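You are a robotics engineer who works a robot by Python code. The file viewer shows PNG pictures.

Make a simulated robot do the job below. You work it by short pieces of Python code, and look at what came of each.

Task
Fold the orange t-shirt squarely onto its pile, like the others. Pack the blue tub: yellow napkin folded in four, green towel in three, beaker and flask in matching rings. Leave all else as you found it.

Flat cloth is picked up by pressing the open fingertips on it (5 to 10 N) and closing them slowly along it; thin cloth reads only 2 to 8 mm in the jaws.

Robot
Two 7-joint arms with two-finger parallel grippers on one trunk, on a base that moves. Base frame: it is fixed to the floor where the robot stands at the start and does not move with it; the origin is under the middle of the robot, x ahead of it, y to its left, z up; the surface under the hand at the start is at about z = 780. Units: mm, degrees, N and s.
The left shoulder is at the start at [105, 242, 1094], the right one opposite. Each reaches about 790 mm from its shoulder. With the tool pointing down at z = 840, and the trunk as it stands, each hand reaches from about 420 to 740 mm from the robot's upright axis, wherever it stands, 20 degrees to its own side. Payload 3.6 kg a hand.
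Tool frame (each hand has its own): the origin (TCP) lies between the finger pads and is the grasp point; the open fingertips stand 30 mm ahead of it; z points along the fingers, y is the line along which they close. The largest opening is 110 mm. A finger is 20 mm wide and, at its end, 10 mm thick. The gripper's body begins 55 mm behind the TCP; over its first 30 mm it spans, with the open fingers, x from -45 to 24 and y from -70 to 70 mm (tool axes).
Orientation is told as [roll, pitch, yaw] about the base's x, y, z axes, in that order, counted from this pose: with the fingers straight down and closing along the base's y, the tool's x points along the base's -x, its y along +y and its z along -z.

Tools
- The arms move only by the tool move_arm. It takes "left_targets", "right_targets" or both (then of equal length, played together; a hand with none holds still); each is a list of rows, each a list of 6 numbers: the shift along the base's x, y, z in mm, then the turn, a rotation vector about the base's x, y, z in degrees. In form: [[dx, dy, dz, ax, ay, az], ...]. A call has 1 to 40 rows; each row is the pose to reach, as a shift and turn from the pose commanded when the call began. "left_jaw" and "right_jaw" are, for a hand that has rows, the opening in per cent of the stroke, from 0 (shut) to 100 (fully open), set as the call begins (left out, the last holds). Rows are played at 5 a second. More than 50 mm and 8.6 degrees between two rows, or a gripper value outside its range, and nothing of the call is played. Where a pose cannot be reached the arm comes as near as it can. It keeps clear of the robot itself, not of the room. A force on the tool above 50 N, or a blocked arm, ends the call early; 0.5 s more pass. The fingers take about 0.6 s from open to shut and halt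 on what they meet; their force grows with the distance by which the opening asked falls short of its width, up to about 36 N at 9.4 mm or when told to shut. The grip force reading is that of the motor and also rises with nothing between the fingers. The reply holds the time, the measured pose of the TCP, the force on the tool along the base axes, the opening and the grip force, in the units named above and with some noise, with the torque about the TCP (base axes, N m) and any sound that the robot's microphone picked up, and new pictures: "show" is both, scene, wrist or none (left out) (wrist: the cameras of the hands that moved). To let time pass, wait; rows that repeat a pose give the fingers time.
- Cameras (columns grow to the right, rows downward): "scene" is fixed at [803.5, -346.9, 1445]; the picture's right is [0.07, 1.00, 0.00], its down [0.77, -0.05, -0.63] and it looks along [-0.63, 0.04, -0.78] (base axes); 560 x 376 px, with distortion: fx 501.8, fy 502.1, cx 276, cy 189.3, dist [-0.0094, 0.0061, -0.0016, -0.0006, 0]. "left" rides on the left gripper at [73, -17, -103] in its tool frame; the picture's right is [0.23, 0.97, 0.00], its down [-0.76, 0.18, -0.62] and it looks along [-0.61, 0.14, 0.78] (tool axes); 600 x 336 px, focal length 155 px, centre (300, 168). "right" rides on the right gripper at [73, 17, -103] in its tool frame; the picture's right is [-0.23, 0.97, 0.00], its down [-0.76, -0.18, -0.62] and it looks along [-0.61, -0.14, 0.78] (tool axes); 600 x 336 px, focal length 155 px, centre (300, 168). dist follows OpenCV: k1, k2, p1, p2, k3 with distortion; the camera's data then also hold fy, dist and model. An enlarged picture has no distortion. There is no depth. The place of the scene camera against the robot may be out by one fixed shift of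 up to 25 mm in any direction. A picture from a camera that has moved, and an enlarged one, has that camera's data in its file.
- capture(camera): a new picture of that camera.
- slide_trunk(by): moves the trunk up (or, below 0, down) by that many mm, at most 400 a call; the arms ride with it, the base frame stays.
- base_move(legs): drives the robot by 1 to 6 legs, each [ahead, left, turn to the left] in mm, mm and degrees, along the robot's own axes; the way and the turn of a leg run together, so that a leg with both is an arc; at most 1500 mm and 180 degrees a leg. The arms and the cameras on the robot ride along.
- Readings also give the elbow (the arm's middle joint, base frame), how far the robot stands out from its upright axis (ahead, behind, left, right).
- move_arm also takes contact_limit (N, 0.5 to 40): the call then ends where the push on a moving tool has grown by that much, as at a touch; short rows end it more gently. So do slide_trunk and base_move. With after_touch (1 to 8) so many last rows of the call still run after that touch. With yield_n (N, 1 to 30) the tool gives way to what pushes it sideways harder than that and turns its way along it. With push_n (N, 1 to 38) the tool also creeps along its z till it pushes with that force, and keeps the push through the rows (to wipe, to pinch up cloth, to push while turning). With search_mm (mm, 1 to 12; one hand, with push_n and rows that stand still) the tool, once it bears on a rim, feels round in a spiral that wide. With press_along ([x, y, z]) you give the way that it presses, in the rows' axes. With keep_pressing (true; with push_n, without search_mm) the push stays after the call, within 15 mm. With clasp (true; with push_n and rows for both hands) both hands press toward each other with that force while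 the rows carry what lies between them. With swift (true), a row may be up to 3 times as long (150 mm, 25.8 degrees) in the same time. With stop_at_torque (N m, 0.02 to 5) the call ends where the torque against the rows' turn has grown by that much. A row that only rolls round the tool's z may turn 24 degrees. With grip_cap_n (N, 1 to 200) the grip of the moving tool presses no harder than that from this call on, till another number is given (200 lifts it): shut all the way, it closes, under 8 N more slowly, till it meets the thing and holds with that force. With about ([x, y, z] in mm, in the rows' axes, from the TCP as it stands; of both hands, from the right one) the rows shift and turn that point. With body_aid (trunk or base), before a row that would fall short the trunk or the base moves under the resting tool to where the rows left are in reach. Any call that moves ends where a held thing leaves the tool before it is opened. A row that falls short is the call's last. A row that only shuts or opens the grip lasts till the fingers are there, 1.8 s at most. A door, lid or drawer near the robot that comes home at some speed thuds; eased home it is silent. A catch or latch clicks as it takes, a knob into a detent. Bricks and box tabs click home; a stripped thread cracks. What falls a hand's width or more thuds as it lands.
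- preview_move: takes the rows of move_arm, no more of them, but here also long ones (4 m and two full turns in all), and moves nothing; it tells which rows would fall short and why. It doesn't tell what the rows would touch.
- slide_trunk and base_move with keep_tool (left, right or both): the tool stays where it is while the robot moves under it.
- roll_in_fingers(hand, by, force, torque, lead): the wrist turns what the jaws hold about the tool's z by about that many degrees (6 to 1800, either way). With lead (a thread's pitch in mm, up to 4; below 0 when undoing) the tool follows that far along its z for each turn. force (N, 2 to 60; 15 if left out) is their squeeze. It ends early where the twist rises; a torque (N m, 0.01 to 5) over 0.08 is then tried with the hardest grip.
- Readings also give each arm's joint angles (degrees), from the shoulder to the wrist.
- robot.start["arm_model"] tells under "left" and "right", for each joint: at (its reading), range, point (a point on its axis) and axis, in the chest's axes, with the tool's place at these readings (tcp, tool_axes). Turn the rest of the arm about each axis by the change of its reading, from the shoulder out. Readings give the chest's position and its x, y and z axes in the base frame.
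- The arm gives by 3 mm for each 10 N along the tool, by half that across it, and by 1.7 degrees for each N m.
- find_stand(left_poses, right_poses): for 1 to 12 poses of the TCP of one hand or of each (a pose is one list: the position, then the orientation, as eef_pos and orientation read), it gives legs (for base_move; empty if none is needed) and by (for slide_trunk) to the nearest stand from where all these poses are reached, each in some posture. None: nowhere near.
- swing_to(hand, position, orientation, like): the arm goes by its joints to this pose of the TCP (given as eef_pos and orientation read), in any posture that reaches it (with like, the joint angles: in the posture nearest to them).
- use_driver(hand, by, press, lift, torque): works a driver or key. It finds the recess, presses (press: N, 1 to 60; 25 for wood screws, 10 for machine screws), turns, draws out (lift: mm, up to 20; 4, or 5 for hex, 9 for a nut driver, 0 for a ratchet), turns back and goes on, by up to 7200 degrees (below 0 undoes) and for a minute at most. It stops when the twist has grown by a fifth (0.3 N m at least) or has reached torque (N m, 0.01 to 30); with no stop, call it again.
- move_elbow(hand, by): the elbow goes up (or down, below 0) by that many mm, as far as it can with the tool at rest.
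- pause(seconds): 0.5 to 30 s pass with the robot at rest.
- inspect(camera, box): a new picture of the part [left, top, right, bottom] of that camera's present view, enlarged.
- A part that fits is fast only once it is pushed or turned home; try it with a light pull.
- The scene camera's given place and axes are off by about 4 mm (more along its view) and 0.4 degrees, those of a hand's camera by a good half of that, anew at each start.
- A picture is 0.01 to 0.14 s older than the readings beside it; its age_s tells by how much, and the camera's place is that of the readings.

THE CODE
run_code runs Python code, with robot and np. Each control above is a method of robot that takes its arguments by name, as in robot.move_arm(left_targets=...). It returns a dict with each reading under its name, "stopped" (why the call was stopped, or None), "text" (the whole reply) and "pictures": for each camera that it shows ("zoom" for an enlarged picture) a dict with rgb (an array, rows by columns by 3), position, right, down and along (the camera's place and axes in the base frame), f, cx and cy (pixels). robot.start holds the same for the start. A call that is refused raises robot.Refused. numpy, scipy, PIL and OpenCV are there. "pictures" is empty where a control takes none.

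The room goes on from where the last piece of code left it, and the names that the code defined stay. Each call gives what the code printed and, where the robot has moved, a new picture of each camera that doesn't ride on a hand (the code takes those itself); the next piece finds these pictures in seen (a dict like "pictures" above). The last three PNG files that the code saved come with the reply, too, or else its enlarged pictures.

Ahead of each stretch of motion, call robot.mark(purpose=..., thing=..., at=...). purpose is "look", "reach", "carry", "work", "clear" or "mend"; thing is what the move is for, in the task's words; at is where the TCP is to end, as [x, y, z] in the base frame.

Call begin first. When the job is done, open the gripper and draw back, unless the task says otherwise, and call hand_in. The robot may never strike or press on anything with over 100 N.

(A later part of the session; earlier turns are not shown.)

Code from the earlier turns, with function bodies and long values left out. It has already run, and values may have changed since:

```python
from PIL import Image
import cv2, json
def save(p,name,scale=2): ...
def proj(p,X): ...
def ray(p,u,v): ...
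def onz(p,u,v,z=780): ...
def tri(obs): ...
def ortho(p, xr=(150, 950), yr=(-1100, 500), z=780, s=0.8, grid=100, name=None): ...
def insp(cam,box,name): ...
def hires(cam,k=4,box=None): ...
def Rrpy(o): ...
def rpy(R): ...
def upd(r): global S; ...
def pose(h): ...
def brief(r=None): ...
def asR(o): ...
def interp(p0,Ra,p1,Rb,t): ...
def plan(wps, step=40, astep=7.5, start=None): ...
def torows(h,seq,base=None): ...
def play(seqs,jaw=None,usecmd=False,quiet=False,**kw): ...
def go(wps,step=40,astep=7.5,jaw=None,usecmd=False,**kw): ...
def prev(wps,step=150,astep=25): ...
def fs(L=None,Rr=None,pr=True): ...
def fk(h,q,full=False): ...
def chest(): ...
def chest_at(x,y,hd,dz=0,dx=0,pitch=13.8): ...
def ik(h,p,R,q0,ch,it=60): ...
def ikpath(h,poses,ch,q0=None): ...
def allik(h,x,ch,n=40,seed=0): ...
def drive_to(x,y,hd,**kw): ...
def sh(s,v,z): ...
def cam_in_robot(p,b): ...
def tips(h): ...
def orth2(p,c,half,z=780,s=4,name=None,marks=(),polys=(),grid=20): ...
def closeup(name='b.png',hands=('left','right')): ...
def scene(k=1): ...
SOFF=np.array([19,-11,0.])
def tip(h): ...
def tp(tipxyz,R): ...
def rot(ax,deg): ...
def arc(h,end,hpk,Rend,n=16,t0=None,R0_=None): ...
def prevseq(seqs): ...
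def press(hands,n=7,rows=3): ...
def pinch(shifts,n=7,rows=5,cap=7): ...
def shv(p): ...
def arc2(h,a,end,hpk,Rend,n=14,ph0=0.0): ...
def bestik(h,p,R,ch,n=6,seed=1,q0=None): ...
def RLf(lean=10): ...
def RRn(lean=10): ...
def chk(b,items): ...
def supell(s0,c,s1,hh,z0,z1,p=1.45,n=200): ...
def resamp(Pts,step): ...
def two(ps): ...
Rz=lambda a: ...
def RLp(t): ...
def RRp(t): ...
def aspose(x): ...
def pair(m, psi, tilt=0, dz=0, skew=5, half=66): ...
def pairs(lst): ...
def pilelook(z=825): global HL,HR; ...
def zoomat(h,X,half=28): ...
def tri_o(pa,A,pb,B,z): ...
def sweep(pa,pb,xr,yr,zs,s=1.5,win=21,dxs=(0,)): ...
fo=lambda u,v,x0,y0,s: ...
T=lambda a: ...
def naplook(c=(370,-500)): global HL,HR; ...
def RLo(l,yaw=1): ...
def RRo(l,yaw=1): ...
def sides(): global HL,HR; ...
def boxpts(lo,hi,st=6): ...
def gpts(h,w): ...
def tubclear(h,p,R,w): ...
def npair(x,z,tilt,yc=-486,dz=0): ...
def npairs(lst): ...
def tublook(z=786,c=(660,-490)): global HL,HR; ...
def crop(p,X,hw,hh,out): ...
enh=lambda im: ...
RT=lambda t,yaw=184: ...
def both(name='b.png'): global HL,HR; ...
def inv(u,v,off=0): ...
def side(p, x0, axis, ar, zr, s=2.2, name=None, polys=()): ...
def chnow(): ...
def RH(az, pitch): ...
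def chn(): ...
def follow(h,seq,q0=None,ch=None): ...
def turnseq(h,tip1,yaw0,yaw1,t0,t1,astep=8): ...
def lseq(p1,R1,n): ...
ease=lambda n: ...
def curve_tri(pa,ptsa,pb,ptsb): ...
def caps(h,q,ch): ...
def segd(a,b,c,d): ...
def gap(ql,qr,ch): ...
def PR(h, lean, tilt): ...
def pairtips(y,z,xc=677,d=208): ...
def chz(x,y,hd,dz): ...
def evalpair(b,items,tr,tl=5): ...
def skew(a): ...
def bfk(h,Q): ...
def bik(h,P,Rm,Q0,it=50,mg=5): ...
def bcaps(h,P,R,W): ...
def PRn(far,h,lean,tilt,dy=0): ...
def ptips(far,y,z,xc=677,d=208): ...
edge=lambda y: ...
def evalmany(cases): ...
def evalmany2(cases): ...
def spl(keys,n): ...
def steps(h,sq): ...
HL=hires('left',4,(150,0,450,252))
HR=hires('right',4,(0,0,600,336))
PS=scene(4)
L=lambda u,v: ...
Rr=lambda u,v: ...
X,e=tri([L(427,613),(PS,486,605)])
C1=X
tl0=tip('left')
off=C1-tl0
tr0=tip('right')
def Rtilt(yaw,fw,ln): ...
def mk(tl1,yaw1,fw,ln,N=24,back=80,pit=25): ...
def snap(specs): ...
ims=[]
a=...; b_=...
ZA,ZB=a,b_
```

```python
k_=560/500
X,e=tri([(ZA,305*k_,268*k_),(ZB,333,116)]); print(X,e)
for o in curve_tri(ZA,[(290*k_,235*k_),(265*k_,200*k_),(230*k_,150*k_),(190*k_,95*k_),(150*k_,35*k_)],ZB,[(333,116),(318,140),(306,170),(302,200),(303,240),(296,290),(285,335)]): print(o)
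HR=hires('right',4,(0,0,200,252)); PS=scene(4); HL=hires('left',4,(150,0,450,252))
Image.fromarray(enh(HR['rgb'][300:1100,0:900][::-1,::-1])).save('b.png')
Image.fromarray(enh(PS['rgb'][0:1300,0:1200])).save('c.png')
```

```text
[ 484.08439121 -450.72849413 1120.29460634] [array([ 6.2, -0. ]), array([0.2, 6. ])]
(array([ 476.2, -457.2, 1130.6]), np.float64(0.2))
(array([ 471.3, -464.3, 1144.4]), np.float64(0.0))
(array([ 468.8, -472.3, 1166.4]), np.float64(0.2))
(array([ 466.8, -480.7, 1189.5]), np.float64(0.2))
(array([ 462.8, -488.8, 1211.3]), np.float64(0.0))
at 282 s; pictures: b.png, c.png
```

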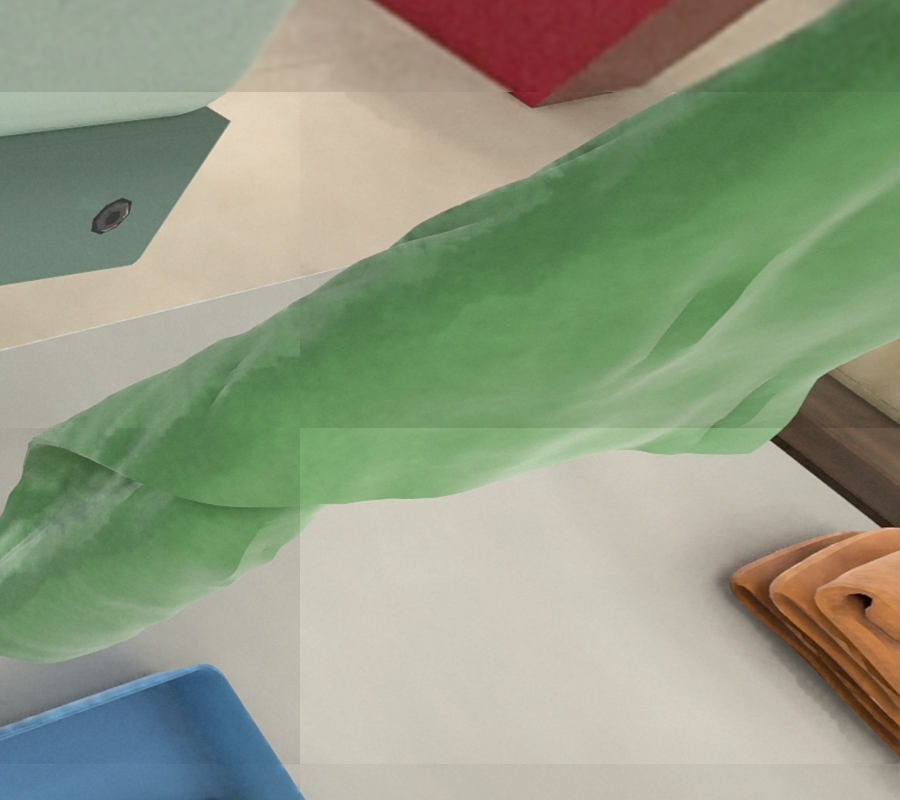

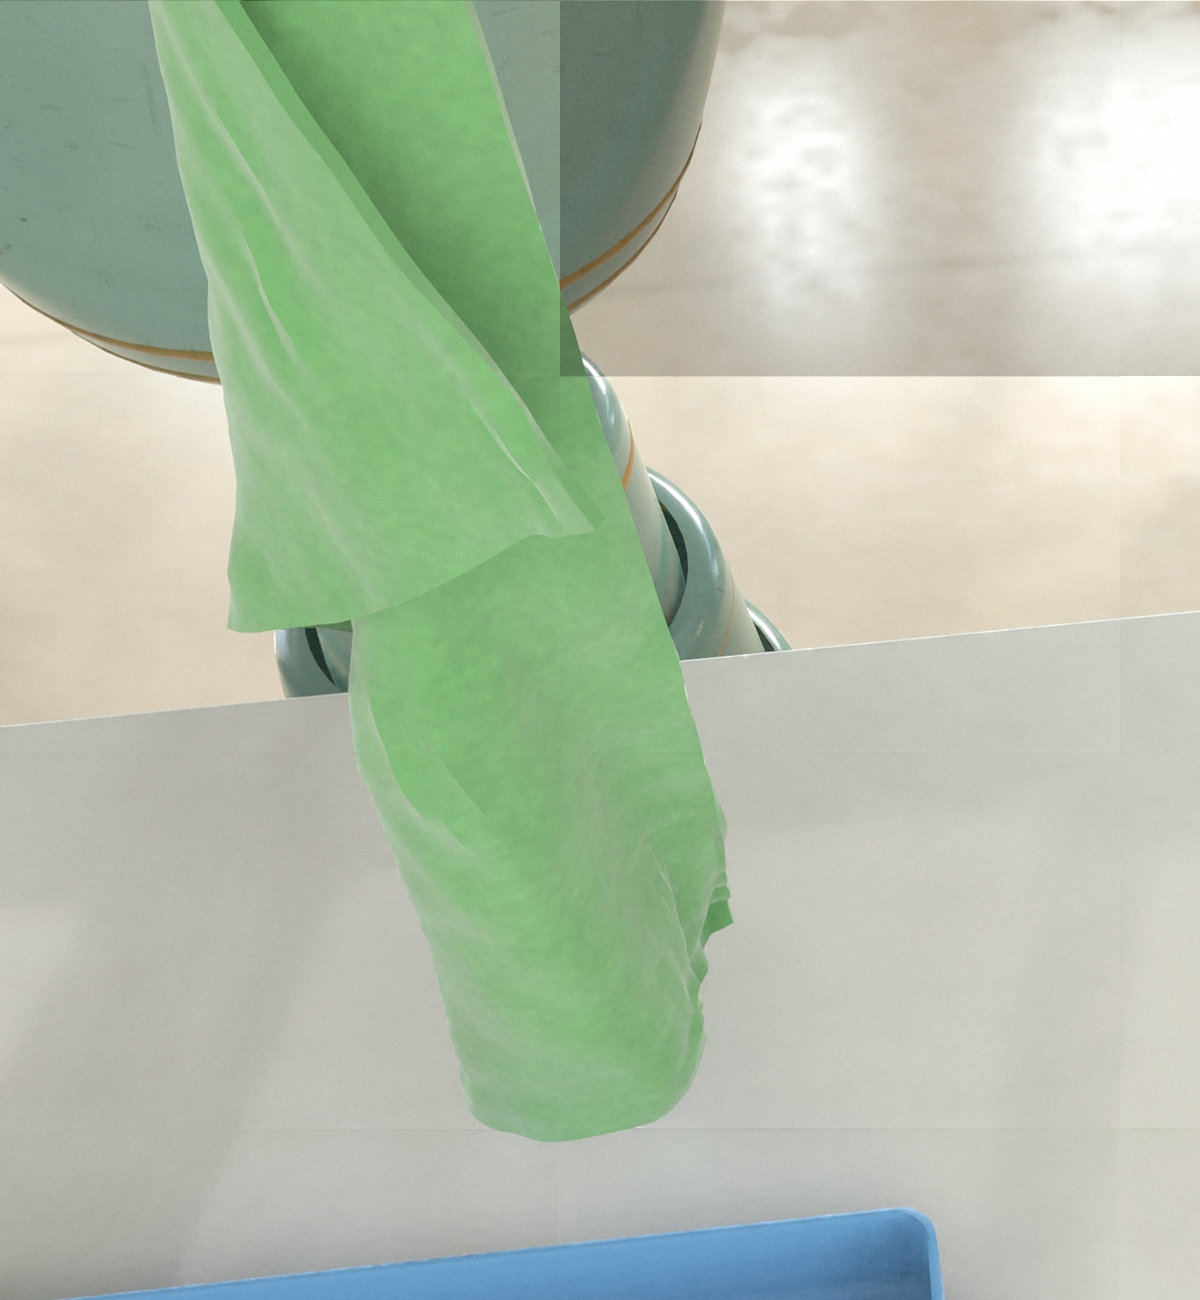

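```python
C1=np.array([483,-450,1117.]); G1=np.array([473,-462,1140.]); off=G1-tl0
def mk(tl1,yaw1,fw,ln,N=26,back=75,pit=42):
    sl=[tp(tl0+(np.array(tl1)-tl0)*s,Rtilt(-105+(yaw1+105)*s,-1+(fw+1)*min(1,2*s),4.6+(ln-4.6)*min(1,2*s))) for s in ease(N)]
    th=yaw1+105; c=np.array(tl1)+Rz(th)@off; az=-112+th; R=RH(az,pit); tg=c+22*R[:,2]; tpre=tg-back*R[:,2]
    keys=[[0,*tr0,10,180],[0.55,*((tr0+tpre)/2+[20,-25,5]),-10,(180+az)/2-8],[1,*tpre,pit-90,az]]
    sr=[tp(v[:3],RT(v[3],v[4])) for v in spl(keys,N)]
    return sl,sr,tp(tg,R)
for tl1 in[(550,-530,1310),(570,-560,1310),(520,-480,1310)]:
  for yaw1,fw,ln in[(40,12,8),(55,12,8),(70,12,8),(55,15,12)]:
    sl,sr,g=mk(tl1,yaw1,fw,ln)
    r=robot.preview_move(left_targets=torows('left',sl),right_targets=torows('right',sr)); fr=follow('right',sr); fl=follow('left',sl); fg=follow('right',[g],fr[0])
    print(tl1,yaw1,fw,ln,fl[:2],fr[:2],fg[0],round(gap(fl[0],fg[0],chn())),'OK' if 'every row is in reach' in r['text'] else r['text'][:170].replace('\n',' '))
```

```text
(550, -530, 1310) 40 12 8 ([138, 9, -115, 69, 162, -95, 110], np.float64(3.4)) ([127, 22, -105, 129, 84, -78, 118], np.float64(0.4)) [117, 18, -109, 118, 74, -74, 114] 72 OK
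(550, -530, 1310) 55 12 8 ([138, 9, -115, 69, 162, -95, 125], np.float64(3.4)) ([118, 36, -99, 130, 82, -68, 89], np.float64(0.4)) [109, 28, -102, 120, 71, -64, 87] 73 OK
(550, -530, 1310) 70 12 8 ([138, 9, -115, 69, 162, -95, 140], np.float64(3.4)) ([110, 45, -93, 125, 92, -57, 52], np.float64(0.4)) [103, 35, -95, 116, 81, -53, 55] 66 OK
(550, -530, 1310) 55 15 12 ([142, 12, -120, 74, 162, -84, 121], np.float64(2.9)) ([118, 36, -99, 130, 82, -68, 89], np.float64(0.4)) [109, 28, -102, 120, 71, -64, 87] 83 OK
(570, -560, 1310) 40 12 8 ([134, 2, -112, 58, 162, -99, 111], np.float64(3.3)) ([124, 30, -104, 130, 83, -78, 111], np.float64(0.4)) [114, 25, -107, 120, 72, -74, 107] 75 OK
(570, -560, 1310) 55 12 8 ([134, 2, -112, 58, 162, -99, 126], np.float64(3.3)) ([115, 43, -97, 130, 83, -66, 80], np.float64(0.4)) [107, 35, -100, 120, 73, -62, 79] 73 OK
(570, -560, 1310) 70 12 8 ([134, 2, -112, 58, 162, -99, 141], np.float64(3.3)) ([108, 50, -92, 124, 97, -56, 43], np.float64(0.4)) [101, 40, -94, 116, 85, -52, 46] 71 OK
(570, -560, 1310) 55 15 12 ([138, 5, -117, 65, 162, -87, 122], np.float64(2.8)) ([115, 43, -97, 130, 83, -66, 80], np.float64(0.4)) [107, 35, -100, 120, 73, -62, 79] 74 OK
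(520, -480, 1310) 40 12 8 ([144, 19, -119, 81, 162, -91, 108], np.float64(3.5)) ([132, 10, -106, 124, 87, -77, 125], np.float64(0.4)) [122, 6, -111, 114, 77, -74, 121] 77 OK
(520, -480, 1310) 55 12 8 ([144, 19, -120, 81, 162, -91, 123], np.float64(3.5)) ([121, 24, -100, 128, 81, -70, 100], np.float64(0.4)) [112, 17, -103, 117, 71, -67, 97] 76 OK
(520, -480, 1310) 70 12 8 ([144, 19, -120, 81, 162, -91, 138], np.float64(3.5)) ([112, 35, -94, 126, 86, -59, 67], np.float64(0.3)) [104, 26, -97, 116, 76, -56, 67] 83 OK
(520, -480, 1310) 55 15 12 ([145, 22, -121, 85, 160, -83, 121], np.float64(3.0)) ([121, 24, -100, 128, 81, -70, 100], np.float64(0.4)) [112, 17, -103, 117, 71, -67, 97] 74 OK
at 282 s; pictures: scene
```

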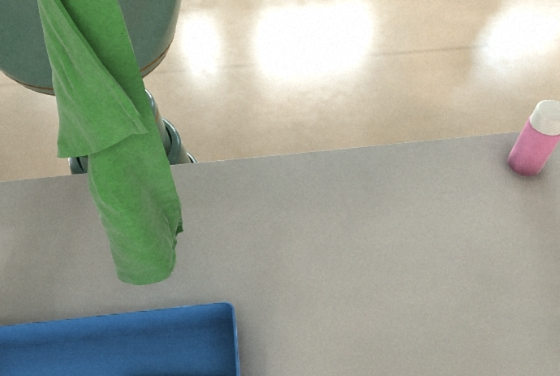

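```python
sl,sr,g=mk((530,-490,1310),55,12,8,N=27)
print(steps('left',sl),steps('right',sr))
if prevseq({'left':sl,'right':sr}):
    robot.mark(purpose='reach',thing='green towel (second corner)',at=sr[-1][0].round().tolist())
    play({'left':sl,'right':sr},jaw={'right':30})
```

```text
(np.float64(4.6), np.float64(8.1)) (np.float64(14.4), np.float64(6.1))
every row is in reach
t 288.0 stopped: None base [42.8, -639.0, 10.1] trunk [-393.0, 370.0]
  left [523.3, -486.4, 1340.9] [-14.7, -0.3, 55.7] F [-0.7, -0.4, -0.5] w 3.0 gf 21.6 elb [262.8, -277.0, 1475.0] q [136, 19, -108, 78, 156, -98, 130]
  right [449.2, -551.3, 1223.2] [-0.4, -47.9, 48.8] F [1.0, -0.5, 0.2] w 33.2 gf 0.1 elb [414.2, -935.9, 1397.0] q [119, 27, -99, 128, 81, -71, 96]
  > left joints allow a turn about the tool's z of: [350.0, -50.0]
  > right joints allow a turn about the tool's z of: [70.0, -360.0]
at 288 s; pictures: scene
```

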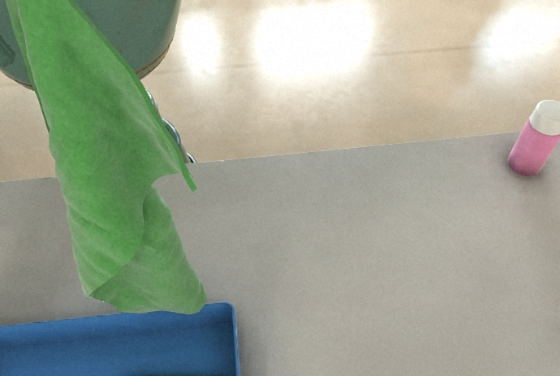

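```python
HL=hires('left',4,(150,0,450,252)); HR=hires('right',4,(150,0,450,252)); PS=scene(4)
Image.fromarray(enh(HL['rgb'][0:900,600:1800][::-1,::-1])).save('a.png')
Image.fromarray(enh(HR['rgb'][0:900,600:1800][::-1,::-1])).save('b.png')
Image.fromarray(enh(PS['rgb'][0:1504,0:1200])).save('c.png')
```

```text
at 290 s; pictures: a.png, b.png, c.png
```

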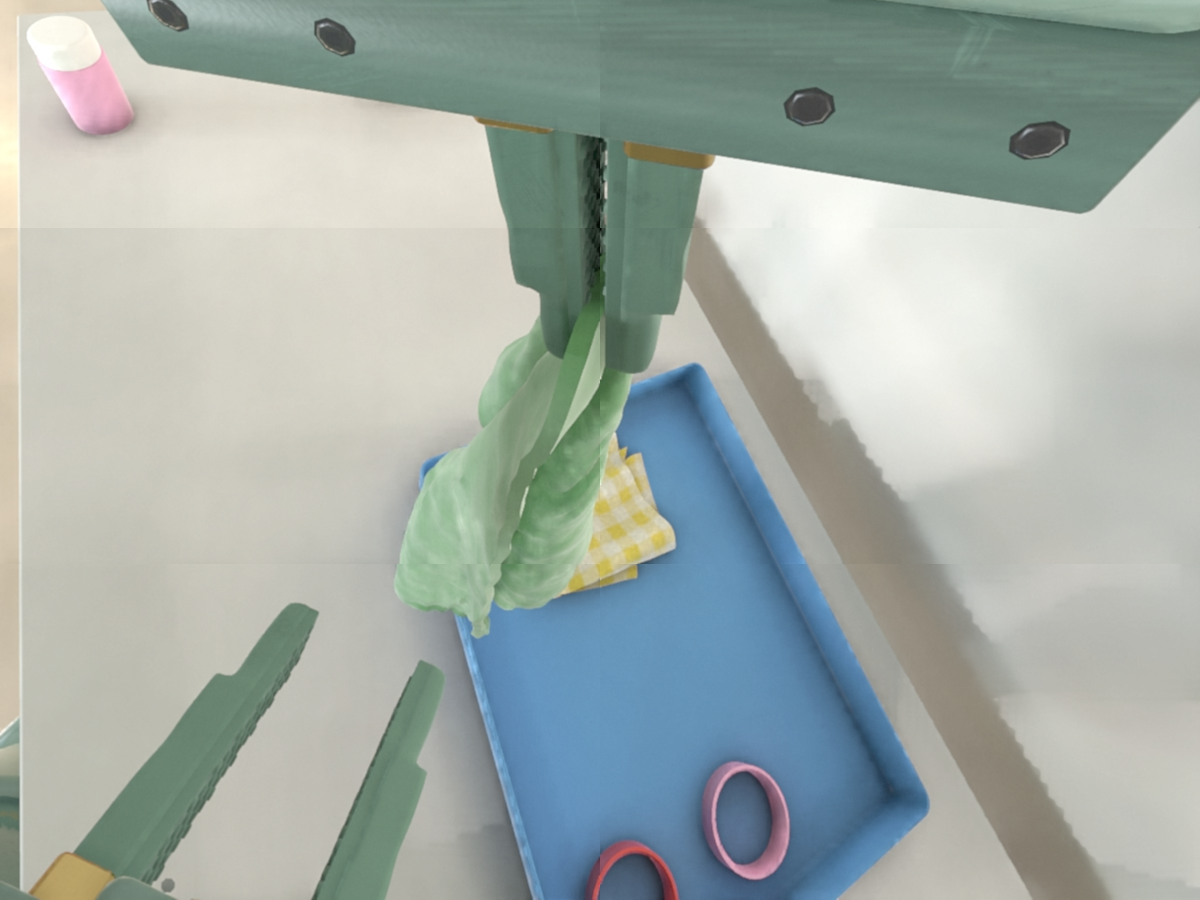

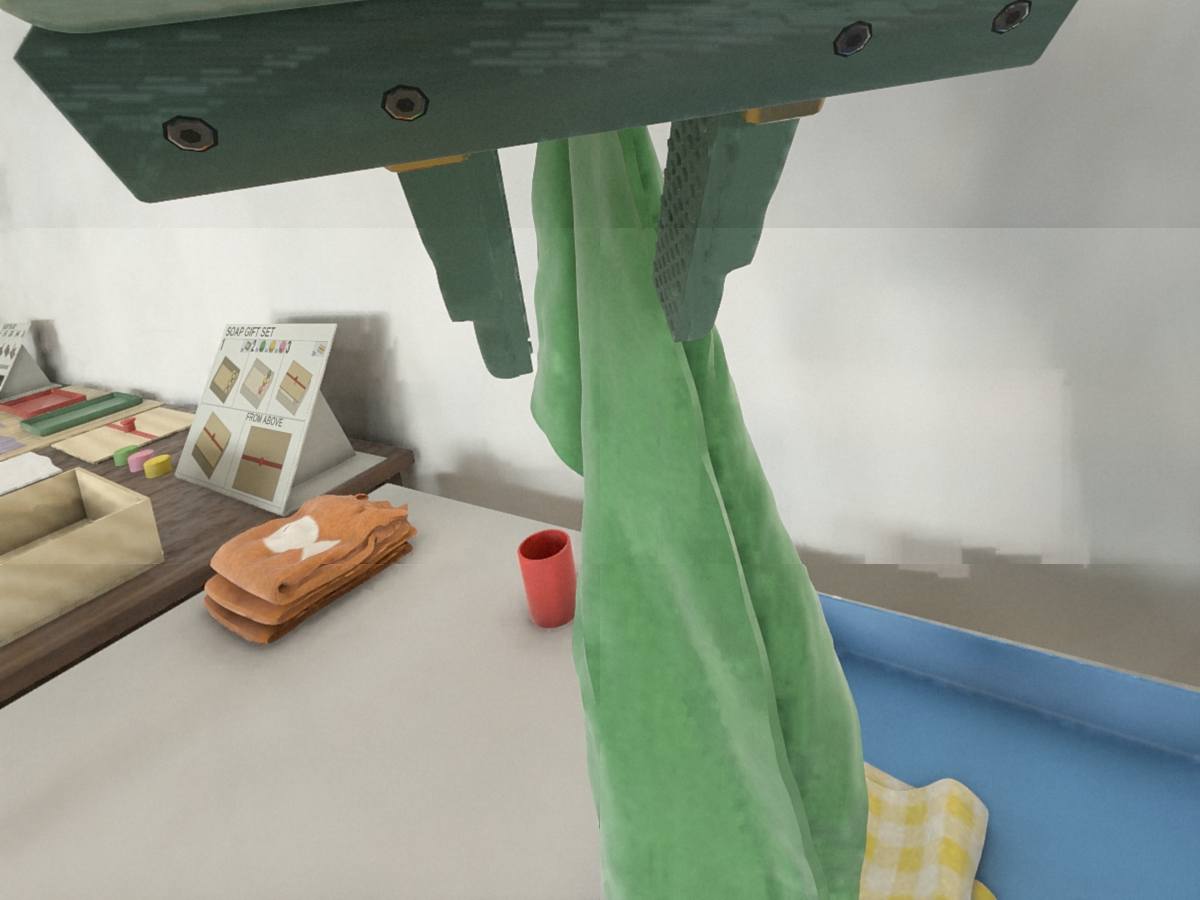

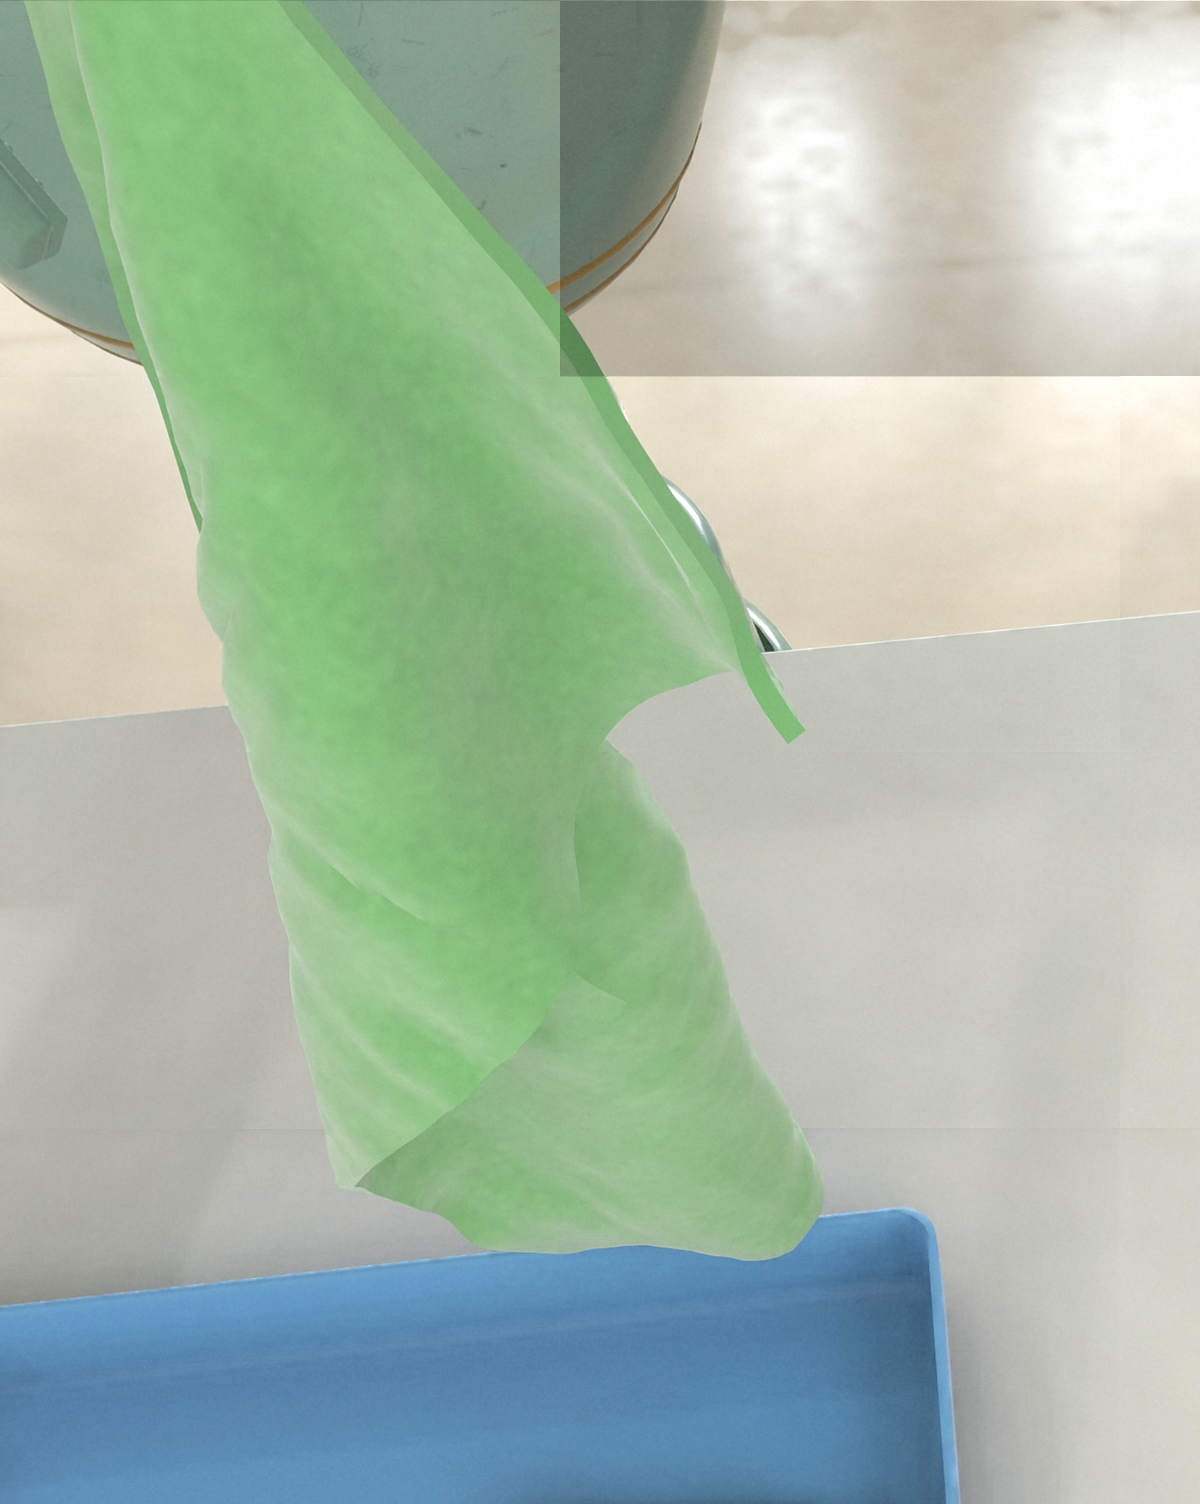

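```python
pl,Rl=pose('left'); ge=pl+6*Rl[:,2]; print(ge,Rl.round(2))
for u,v in[(797,736),(735,670),(610,740),(355,1185),(600,380),(300,20)]:
    d=ray(PS,u,v); print((u,v),[( (PS['position']+d*t).round().tolist(),round(np.linalg.norm(PS['position']+d*t-ge))) for t in((400,425,450,475,500) if v<1000 else (540,570,600,630))])
Rr=lambda u,v:(HR,1799-u,899-v)
for o in curve_tri(HR,[Rr(*a)[1:] for a in[(532,400),(545,435),(565,460),(580,472)]],PS,[(797,736),(735,670),(670,692),(610,740),(580,810),(578,930),(565,980),(450,1110)]): print(o)
```

```text
[ 524.57489816 -487.23289223 1335.09647304] [[-0.56 -0.8   0.21]
 [-0.83  0.55 -0.14]
 [-0.01 -0.25 -0.97]]
(797, 736) [([566.0, -401.0, 1141.0], 216), ([550.0, -404.0, 1122.0], 230), ([534.0, -407.0, 1103.0], 246), ([518.0, -409.0, 1084.0], 263), ([502.0, -412.0, 1065.0], 281)]
(735, 670) [([557.0, -412.0, 1151.0], 201), ([540.0, -416.0, 1133.0], 215), ([523.0, -419.0, 1114.0], 231), ([507.0, -423.0, 1096.0], 248), ([490.0, -426.0, 1078.0], 267)]
(610, 740) [([569.0, -437.0, 1146.0], 201), ([553.0, -442.0, 1127.0], 215), ([537.0, -446.0, 1109.0], 230), ([521.0, -451.0, 1090.0], 248), ([505.0, -456.0, 1071.0], 266)]
(355, 1185) [([579.0, -527.0, 994.0], 348), ([566.0, -536.0, 969.0], 372), ([552.0, -546.0, 943.0], 397), ([539.0, -555.0, 918.0], 422)]
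(600, 380) [([520.0, -434.0, 1194.0], 151), ([501.0, -438.0, 1179.0], 165), ([482.0, -443.0, 1163.0], 183), ([463.0, -448.0, 1147.0], 201), ([444.0, -452.0, 1132.0], 221)]
(300, 20) [([492.0, -477.0, 1254.0], 88), ([471.0, -484.0, 1242.0], 107), ([450.0, -492.0, 1230.0], 129), ([430.0, -499.0, 1218.0], 151), ([409.0, -506.0, 1206.0], 174)]
(array([ 544.7, -413.4, 1139.2]), np.float64(15.4))
(array([ 537.4, -423.9, 1126.7]), np.float64(0.0))
(array([ 535.6, -435.9, 1117.5]), np.float64(0.7))
(array([ 537.1, -442.6, 1112.4]), np.float64(0.4))
at 290 s; pictures: none, as the robot has not moved
```

```python
tl0=tip('left'); tr0=tip('right'); Rl=pose('left')[1]; G1=np.array([545,-412,1148.]); off=G1-tl0; print(rpy(pose('right')[1]))
def mk2(tl1,th,N=30,back=85,pit=45,az0=233):
    sl=[tp(tl0+(np.array(tl1)-tl0)*min(1,s*1.3),Rz(th*s)@Rl) for s in ease(N)]
    c=np.array(tl1)+Rz(th)@off; az=az0+th; R=RH(az,pit); tg=c+22*R[:,2]; tpre=tg-back*R[:,2]
    keys=[[0,*tr0,-48,49],[0.3,420,-640,1200,-46,70],[0.65,*(tpre+[-25,-60,25]),pit-90,az-12],[1,*tpre,pit-90,az]]
    sr=[tp(v[:3],RT(v[3],v[4])) for v in spl(keys,N)]
    return sl,sr,tp(tg,R)
for tl1 in[(400,-450,1250),(430,-500,1250),(380,-520,1250)]:
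  for th in(-100,-115,-130):
    sl,sr,g=mk2(tl1,th)
    r=robot.preview_move(left_targets=torows('left',sl),right_targets=torows('right',sr)); fr=follow('right',sr); fl=follow('left',sl); fg=follow('right',[g],fr[0])
    print(tl1,th,fl[:2],fr[:2],fg[0],round(gap(fl[0],fg[0],chn())),'OK' if 'every row is in reach' in r['text'] else r['text'][:230].replace('\n',' '))
```

```text
[ -0.4 -47.9  48.8]
(400, -450, 1250) -100 ([138, 40, -115, 103, 162, -96, 35], np.float64(70.5)) ([93, 14, -87, 65, 160, -95, -47], np.float64(1.6)) [88, 10, -89, 70, 150, -83, -49] 105 left hand would fall short: row 24, 25, 26, 27, 28, 29, 30 (row 24: joint 5 at its end (1 is at the shoulder); short by 2.0 mm and 3.0 degrees; another posture of the arm reaches the last pose; with body_aid the robot looks for a 
(400, -450, 1250) -115 ([149, 39, -129, 102, 162, -87, 11], np.float64(131.9)) ([94, 28, -88, 89, 146, -74, -35], np.float64(0.4)) [88, 20, -91, 88, 136, -64, -35] 139 left hand would fall short: row 20, 21, 22, 23, 24, 25, 26, 27, 28, 29, 30 (row 20: joint 5 at its end (1 is at the shoulder); short by 4.0 mm and 2.0 degrees; another posture of the arm reaches the last pose; with body_aid the ro
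(400, -450, 1250) -130 ([113, 42, -80, 98, 162, -132, 36], np.float64(129.9)) ([97, 38, -92, 109, 128, -56, -15], np.float64(0.3)) [92, 27, -96, 104, 116, -47, -12] 153 left hand would fall short: row 18, 19, 20, 21, 22, 23, 24, 25, 26, 27, 28, 29, 30 (row 18: joint 5 at its end (1 is at the shoulder); short by 9.0 mm and 6.0 degrees; another posture of the arm reaches the last pose; with body_ai
(430, -500, 1250) -100 ([122, 29, -94, 92, 162, -110, 49], np.float64(33.4)) ([92, 19, -83, 62, 162, -104, -48], np.float64(1.8)) [85, 16, -85, 69, 151, -91, -49] 111 left hand would fall short: row 27, 28, 29, 30 (row 27: joint 5 at its end (1 is at the shoulder); short by 2.0 mm and 3.0 degrees; another posture of the arm reaches the last pose; with body_aid the robot looks for a place from w
(430, -500, 1250) -115 ([110, 27, -76, 89, 162, -132, 51], np.float64(75.6)) ([94, 34, -89, 86, 152, -80, -40], np.float64(0.3)) [89, 27, -91, 87, 142, -68, -41] 120 left hand would fall short: row 23, 24, 25, 26, 27, 28, 29, 30 (row 23: joint 5 at its end (1 is at the shoulder); short by 1.0 mm and 4.0 degrees; another posture of the arm reaches the last pose; with body_aid the robot looks fo
(430, -500, 1250) -130 ([126, 28, -99, 88, 162, -113, 18], np.float64(104.6)) ([97, 45, -92, 106, 136, -61, -25], np.float64(0.3)) [92, 35, -96, 103, 124, -51, -23] 139 left hand would fall short: row 20, 21, 22, 23, 24, 25, 26, 27, 28, 29, 30 (row 20: joint 5 at its end (1 is at the shoulder); short by 5.0 mm and 5.0 degrees; another posture of the arm reaches the last pose; with body_aid the ro
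(380, -520, 1250) -100 ([124, 31, -92, 104, 162, -105, 56], np.float64(30.0)) ([94, 29, -89, 82, 160, -91, -47], np.float64(0.9)) [88, 25, -91, 88, 149, -78, -48] 110 left hand would fall short: row 29, 30 (row 29: joint 5 at its end (1 is at the shoulder); short by 2.0 mm and 4.0 degrees; another posture of the arm reaches the last pose; with body_aid the robot looks for a place from which the
(380, -520, 1250) -115 ([118, 30, -86, 100, 162, -112, 47], np.float64(60.3)) ([96, 41, -90, 102, 148, -73, -37], np.float64(0.2)) [90, 34, -94, 103, 136, -61, -36] 109 left hand would fall short: row 24, 25, 26, 27, 28, 29, 30 (row 24: joint 5 at its end (1 is at the shoulder); short by 2.0 mm and 5.0 degrees; another posture of the arm reaches the last pose; with body_aid the robot looks for a 
(380, -520, 1250) -130 ([126, 31, -97, 99, 162, -105, 26], np.float64(117.5)) ([99, 51, -94, 119, 131, -57, -20], np.float64(0.3)) [93, 40, -99, 117, 115, -46, -14] 123 left hand would fall short: row 20, 21, 22, 23, 24, 25, 26, 27, 28, 29, 30 (row 20: joint 5 at its end (1 is at the shoulder); short by 9.0 mm and 5.0 degrees; another posture of the arm reaches the last pose; with body_aid the ro
at 290 s; pictures: scene
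```

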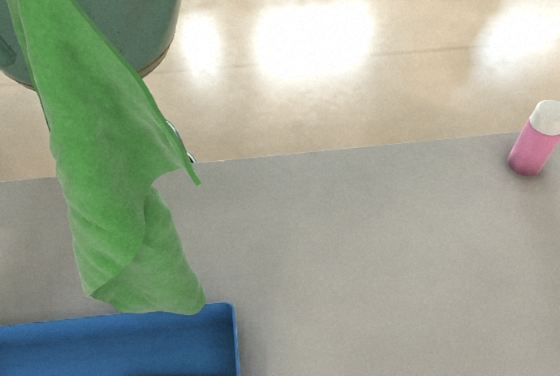

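```python
def mk2(tl1,th,N=32,back=90,pit=45,az0=224):
    sl=[tp(tl0+(np.array(tl1)-tl0)*s,Rz(th*s)@Rl) for s in ease(N)]
    c=np.array(tl1)+Rz(th)@off; az=az0+th; R=RH(az,pit); tg=c+22*R[:,2]; tpre=tg-back*R[:,2]
    keys=[[0,*tr0,-48,49],[0.22,460,-630,1200,-46,68],[0.6,500,-650,1170,-44,105],[1,*tpre,pit-90,az]]
    sr=[tp(v[:3],RT(v[3],v[4])) for v in spl(keys,N)]
    return sl,sr,tp(tg,R)
sl,sr,g=mk2((385,-525,1250),-85)
fr=follow('right',sr); fl=follow('left',sl); fg=follow('right',[g],fr[0]); print(fl,fr,fg,steps('right',sr),steps('left',sl))
print([round(np.linalg.norm((a[0]+30*a[1][:,2]-b_[0]-30*b_[1][:,2])[:2])) for a,b_ in zip(sl,sr)])
if prevseq({'left':sl,'right':sr}):
    robot.mark(purpose='mend',thing='green towel (second corner)',at=sr[-1][0].round().tolist())
    play({'left':sl,'right':sr},jaw={'right':42})
```

```text
([120, 29, -86, 104, 162, -109, 75], np.float64(0.3), [282, -224, 1403]) ([91, 21, -81, 70, 162, -106, -46], np.float64(0.4), [444, -897, 1264]) ([83, 18, -83, 78, 149, -92, -47], np.float64(0.0), [440, -884, 1224]) (np.float64(18.8), np.float64(3.1)) (np.float64(6.3), np.float64(3.6))
[90, 101, 113, 124, 133, 139, 142, 142, 142, 141, 141, 141, 141, 142, 143, 145, 147, 149, 151, 152, 151, 150, 149, 146, 144, 141, 137, 134, 131, 128, 125, 123]
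every row is in reach
t 296.8 stopped: None base [42.8, -639.0, 10.1] trunk [-393.0, 370.0]
  left [388.2, -518.0, 1279.0] [-14.6, -0.3, -29.1] F [-0.4, -0.1, -0.8] w 3.0 gf 21.6 elb [281.0, -223.1, 1404.2] q [120, 29, -86, 104, 162, -109, 75]
  right [516.2, -578.4, 1154.3] [0.4, -45.0, 138.6] F [0.4, -0.7, 0.0] w 46.2 gf 0.1 elb [443.0, -896.0, 1257.0] q [89, 20, -79, 70, 161, -107, -44]
  > left joints allow a turn about the tool's z of: [270.0, -100.0]
  > right joints allow a turn about the tool's z of: [220.0, -170.0]
at 297 s; pictures: scene
```

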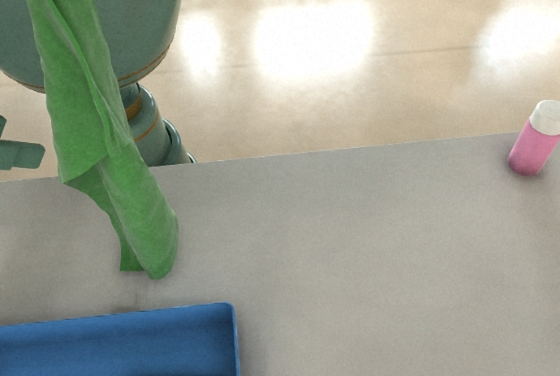

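```python
HL=hires('left',4,(150,0,450,252)); HR=hires('right',4,(150,0,450,252)); PS=scene(4)
Image.fromarray(enh(HL['rgb'][0:900,600:1800][::-1,::-1])).save('a.png')
Image.fromarray(enh(HR['rgb'][0:900,600:1800][::-1,::-1])).save('b.png')
Image.fromarray(enh(PS['rgb'][0:1200,0:1200])).save('c.png')
```

```text
at 297 s; pictures: a.png, b.png, c.png
```

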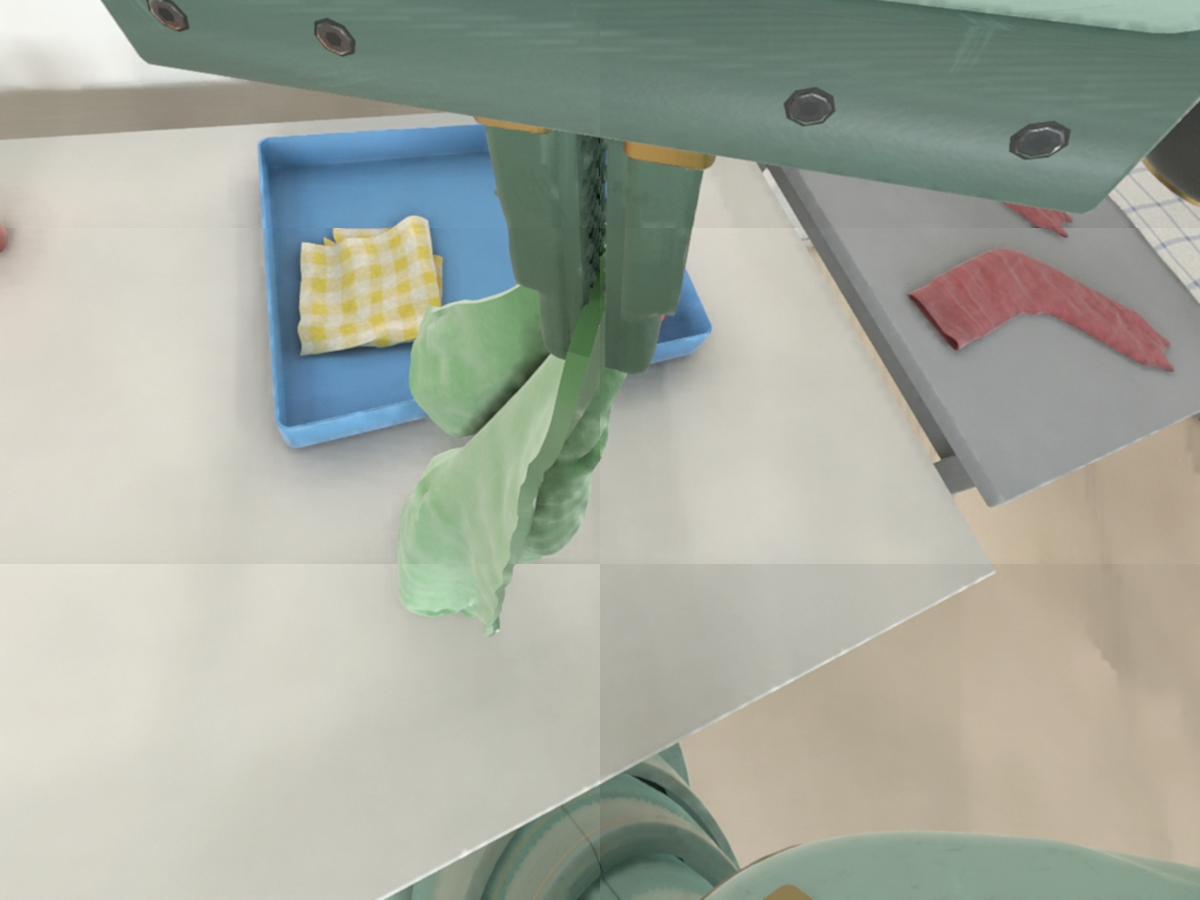

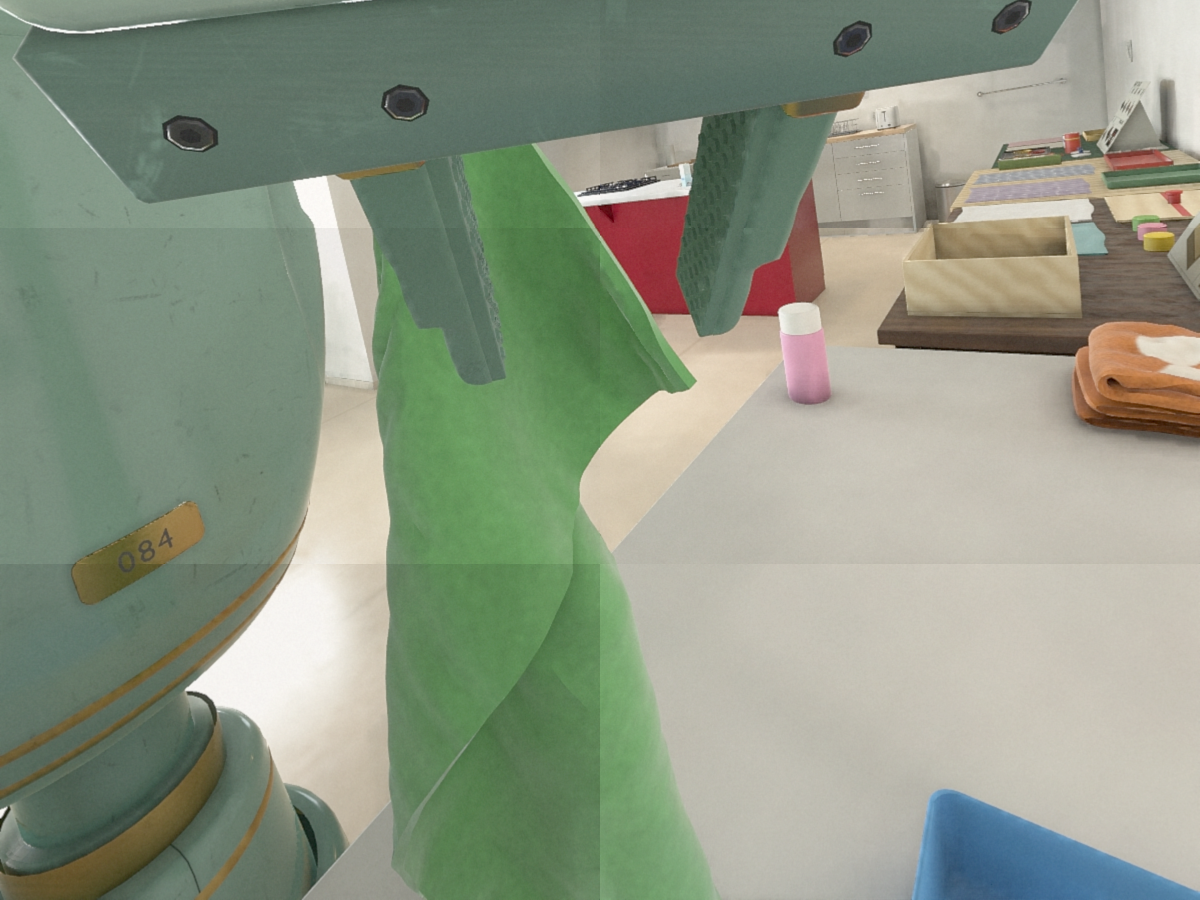

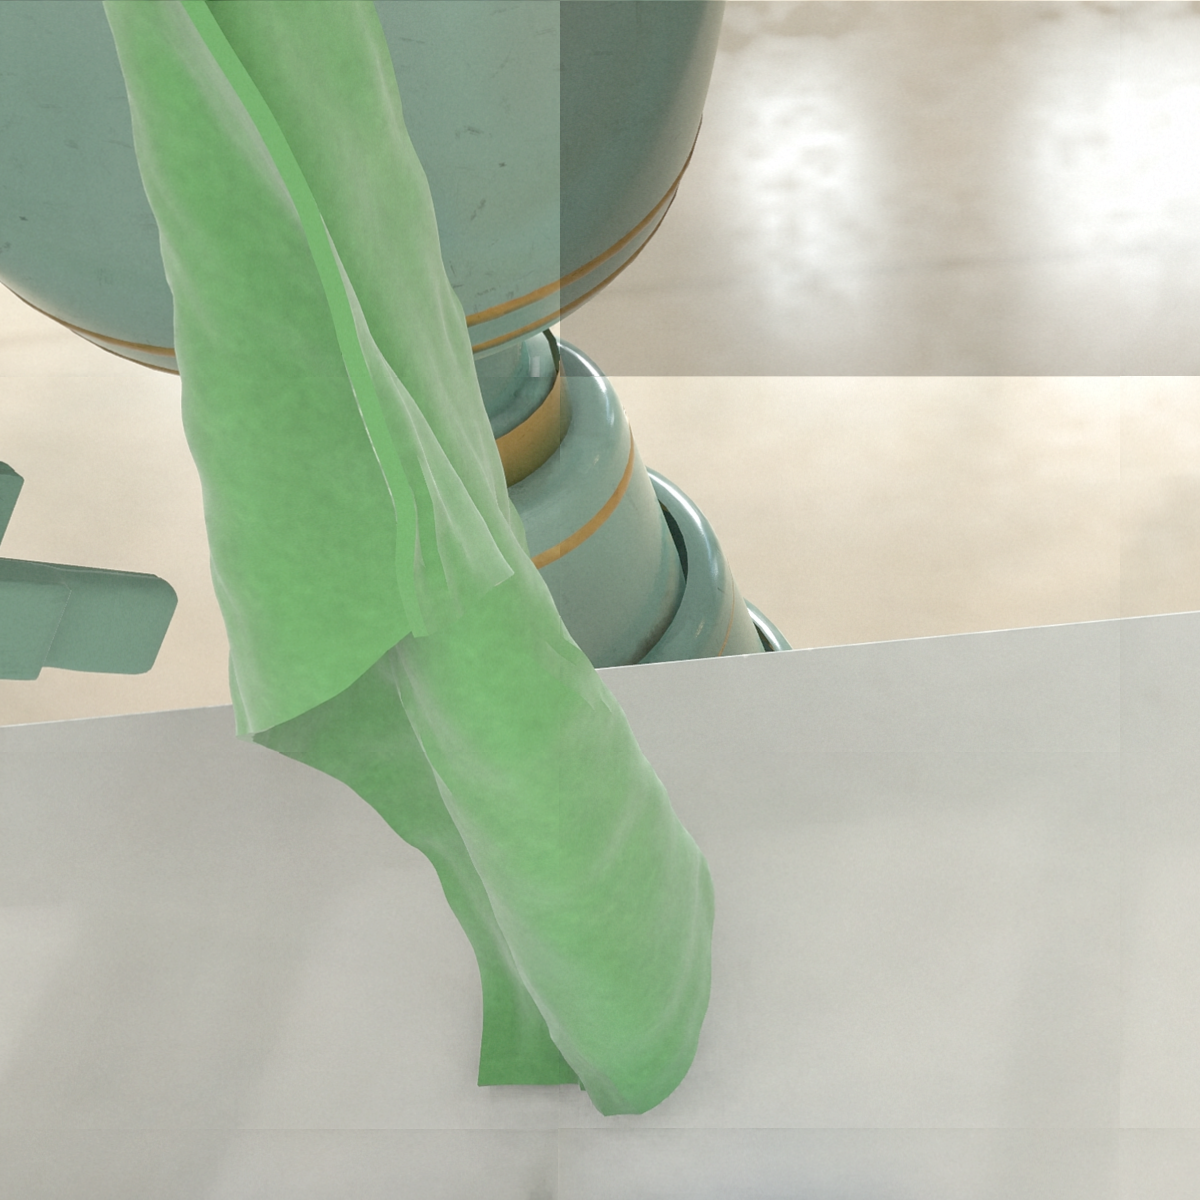

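```python
Rr=lambda u,v:(HR,1799-u,899-v)
print(tri([Rr(693,384),(PS,420,635)]))
for o in curve_tri(PS,[(407,590),(405,510),(372,420),(335,290),(300,190)],HR,[Rr(*a)[1:] for a in[(693,384),(668,350),(645,312),(610,260),(575,200),(537,145)]]): print(o)
r=upd(robot.pause(seconds=2))
ZA,ZB=snap([('scene',[20,60,200,181]),('right',[220,80,400,181])])
Image.fromarray(enh(ZA['rgb'])).resize((1120,752),Image.LANCZOS).save('a.png'); Image.fromarray(enh(ZB['rgb'][::-1,::-1])).resize((1200,672),Image.LANCZOS).save('b.png'); print(ZA['rgb'].shape,ZB['rgb'].shape)
```

```text
(array([ 481.08035096, -501.05919616, 1088.56070766]), [array([-4.2, -3.9]), array([-1.6, -7.8])])
(array([ 476.2, -502.4, 1096.5]), np.float64(0.3))
(array([ 464.9, -500.4, 1112. ]), np.float64(0.5))
(array([ 455.9, -503.9, 1132.5]), np.float64(0.3))
(array([ 443.4, -506.5, 1160.3]), np.float64(0.9))
(array([ 433.8, -509.9, 1180.3]), np.float64(0.9))
(375, 560, 3) (336, 600, 3)
at 299 s; pictures: scene, a.png, b.png
```

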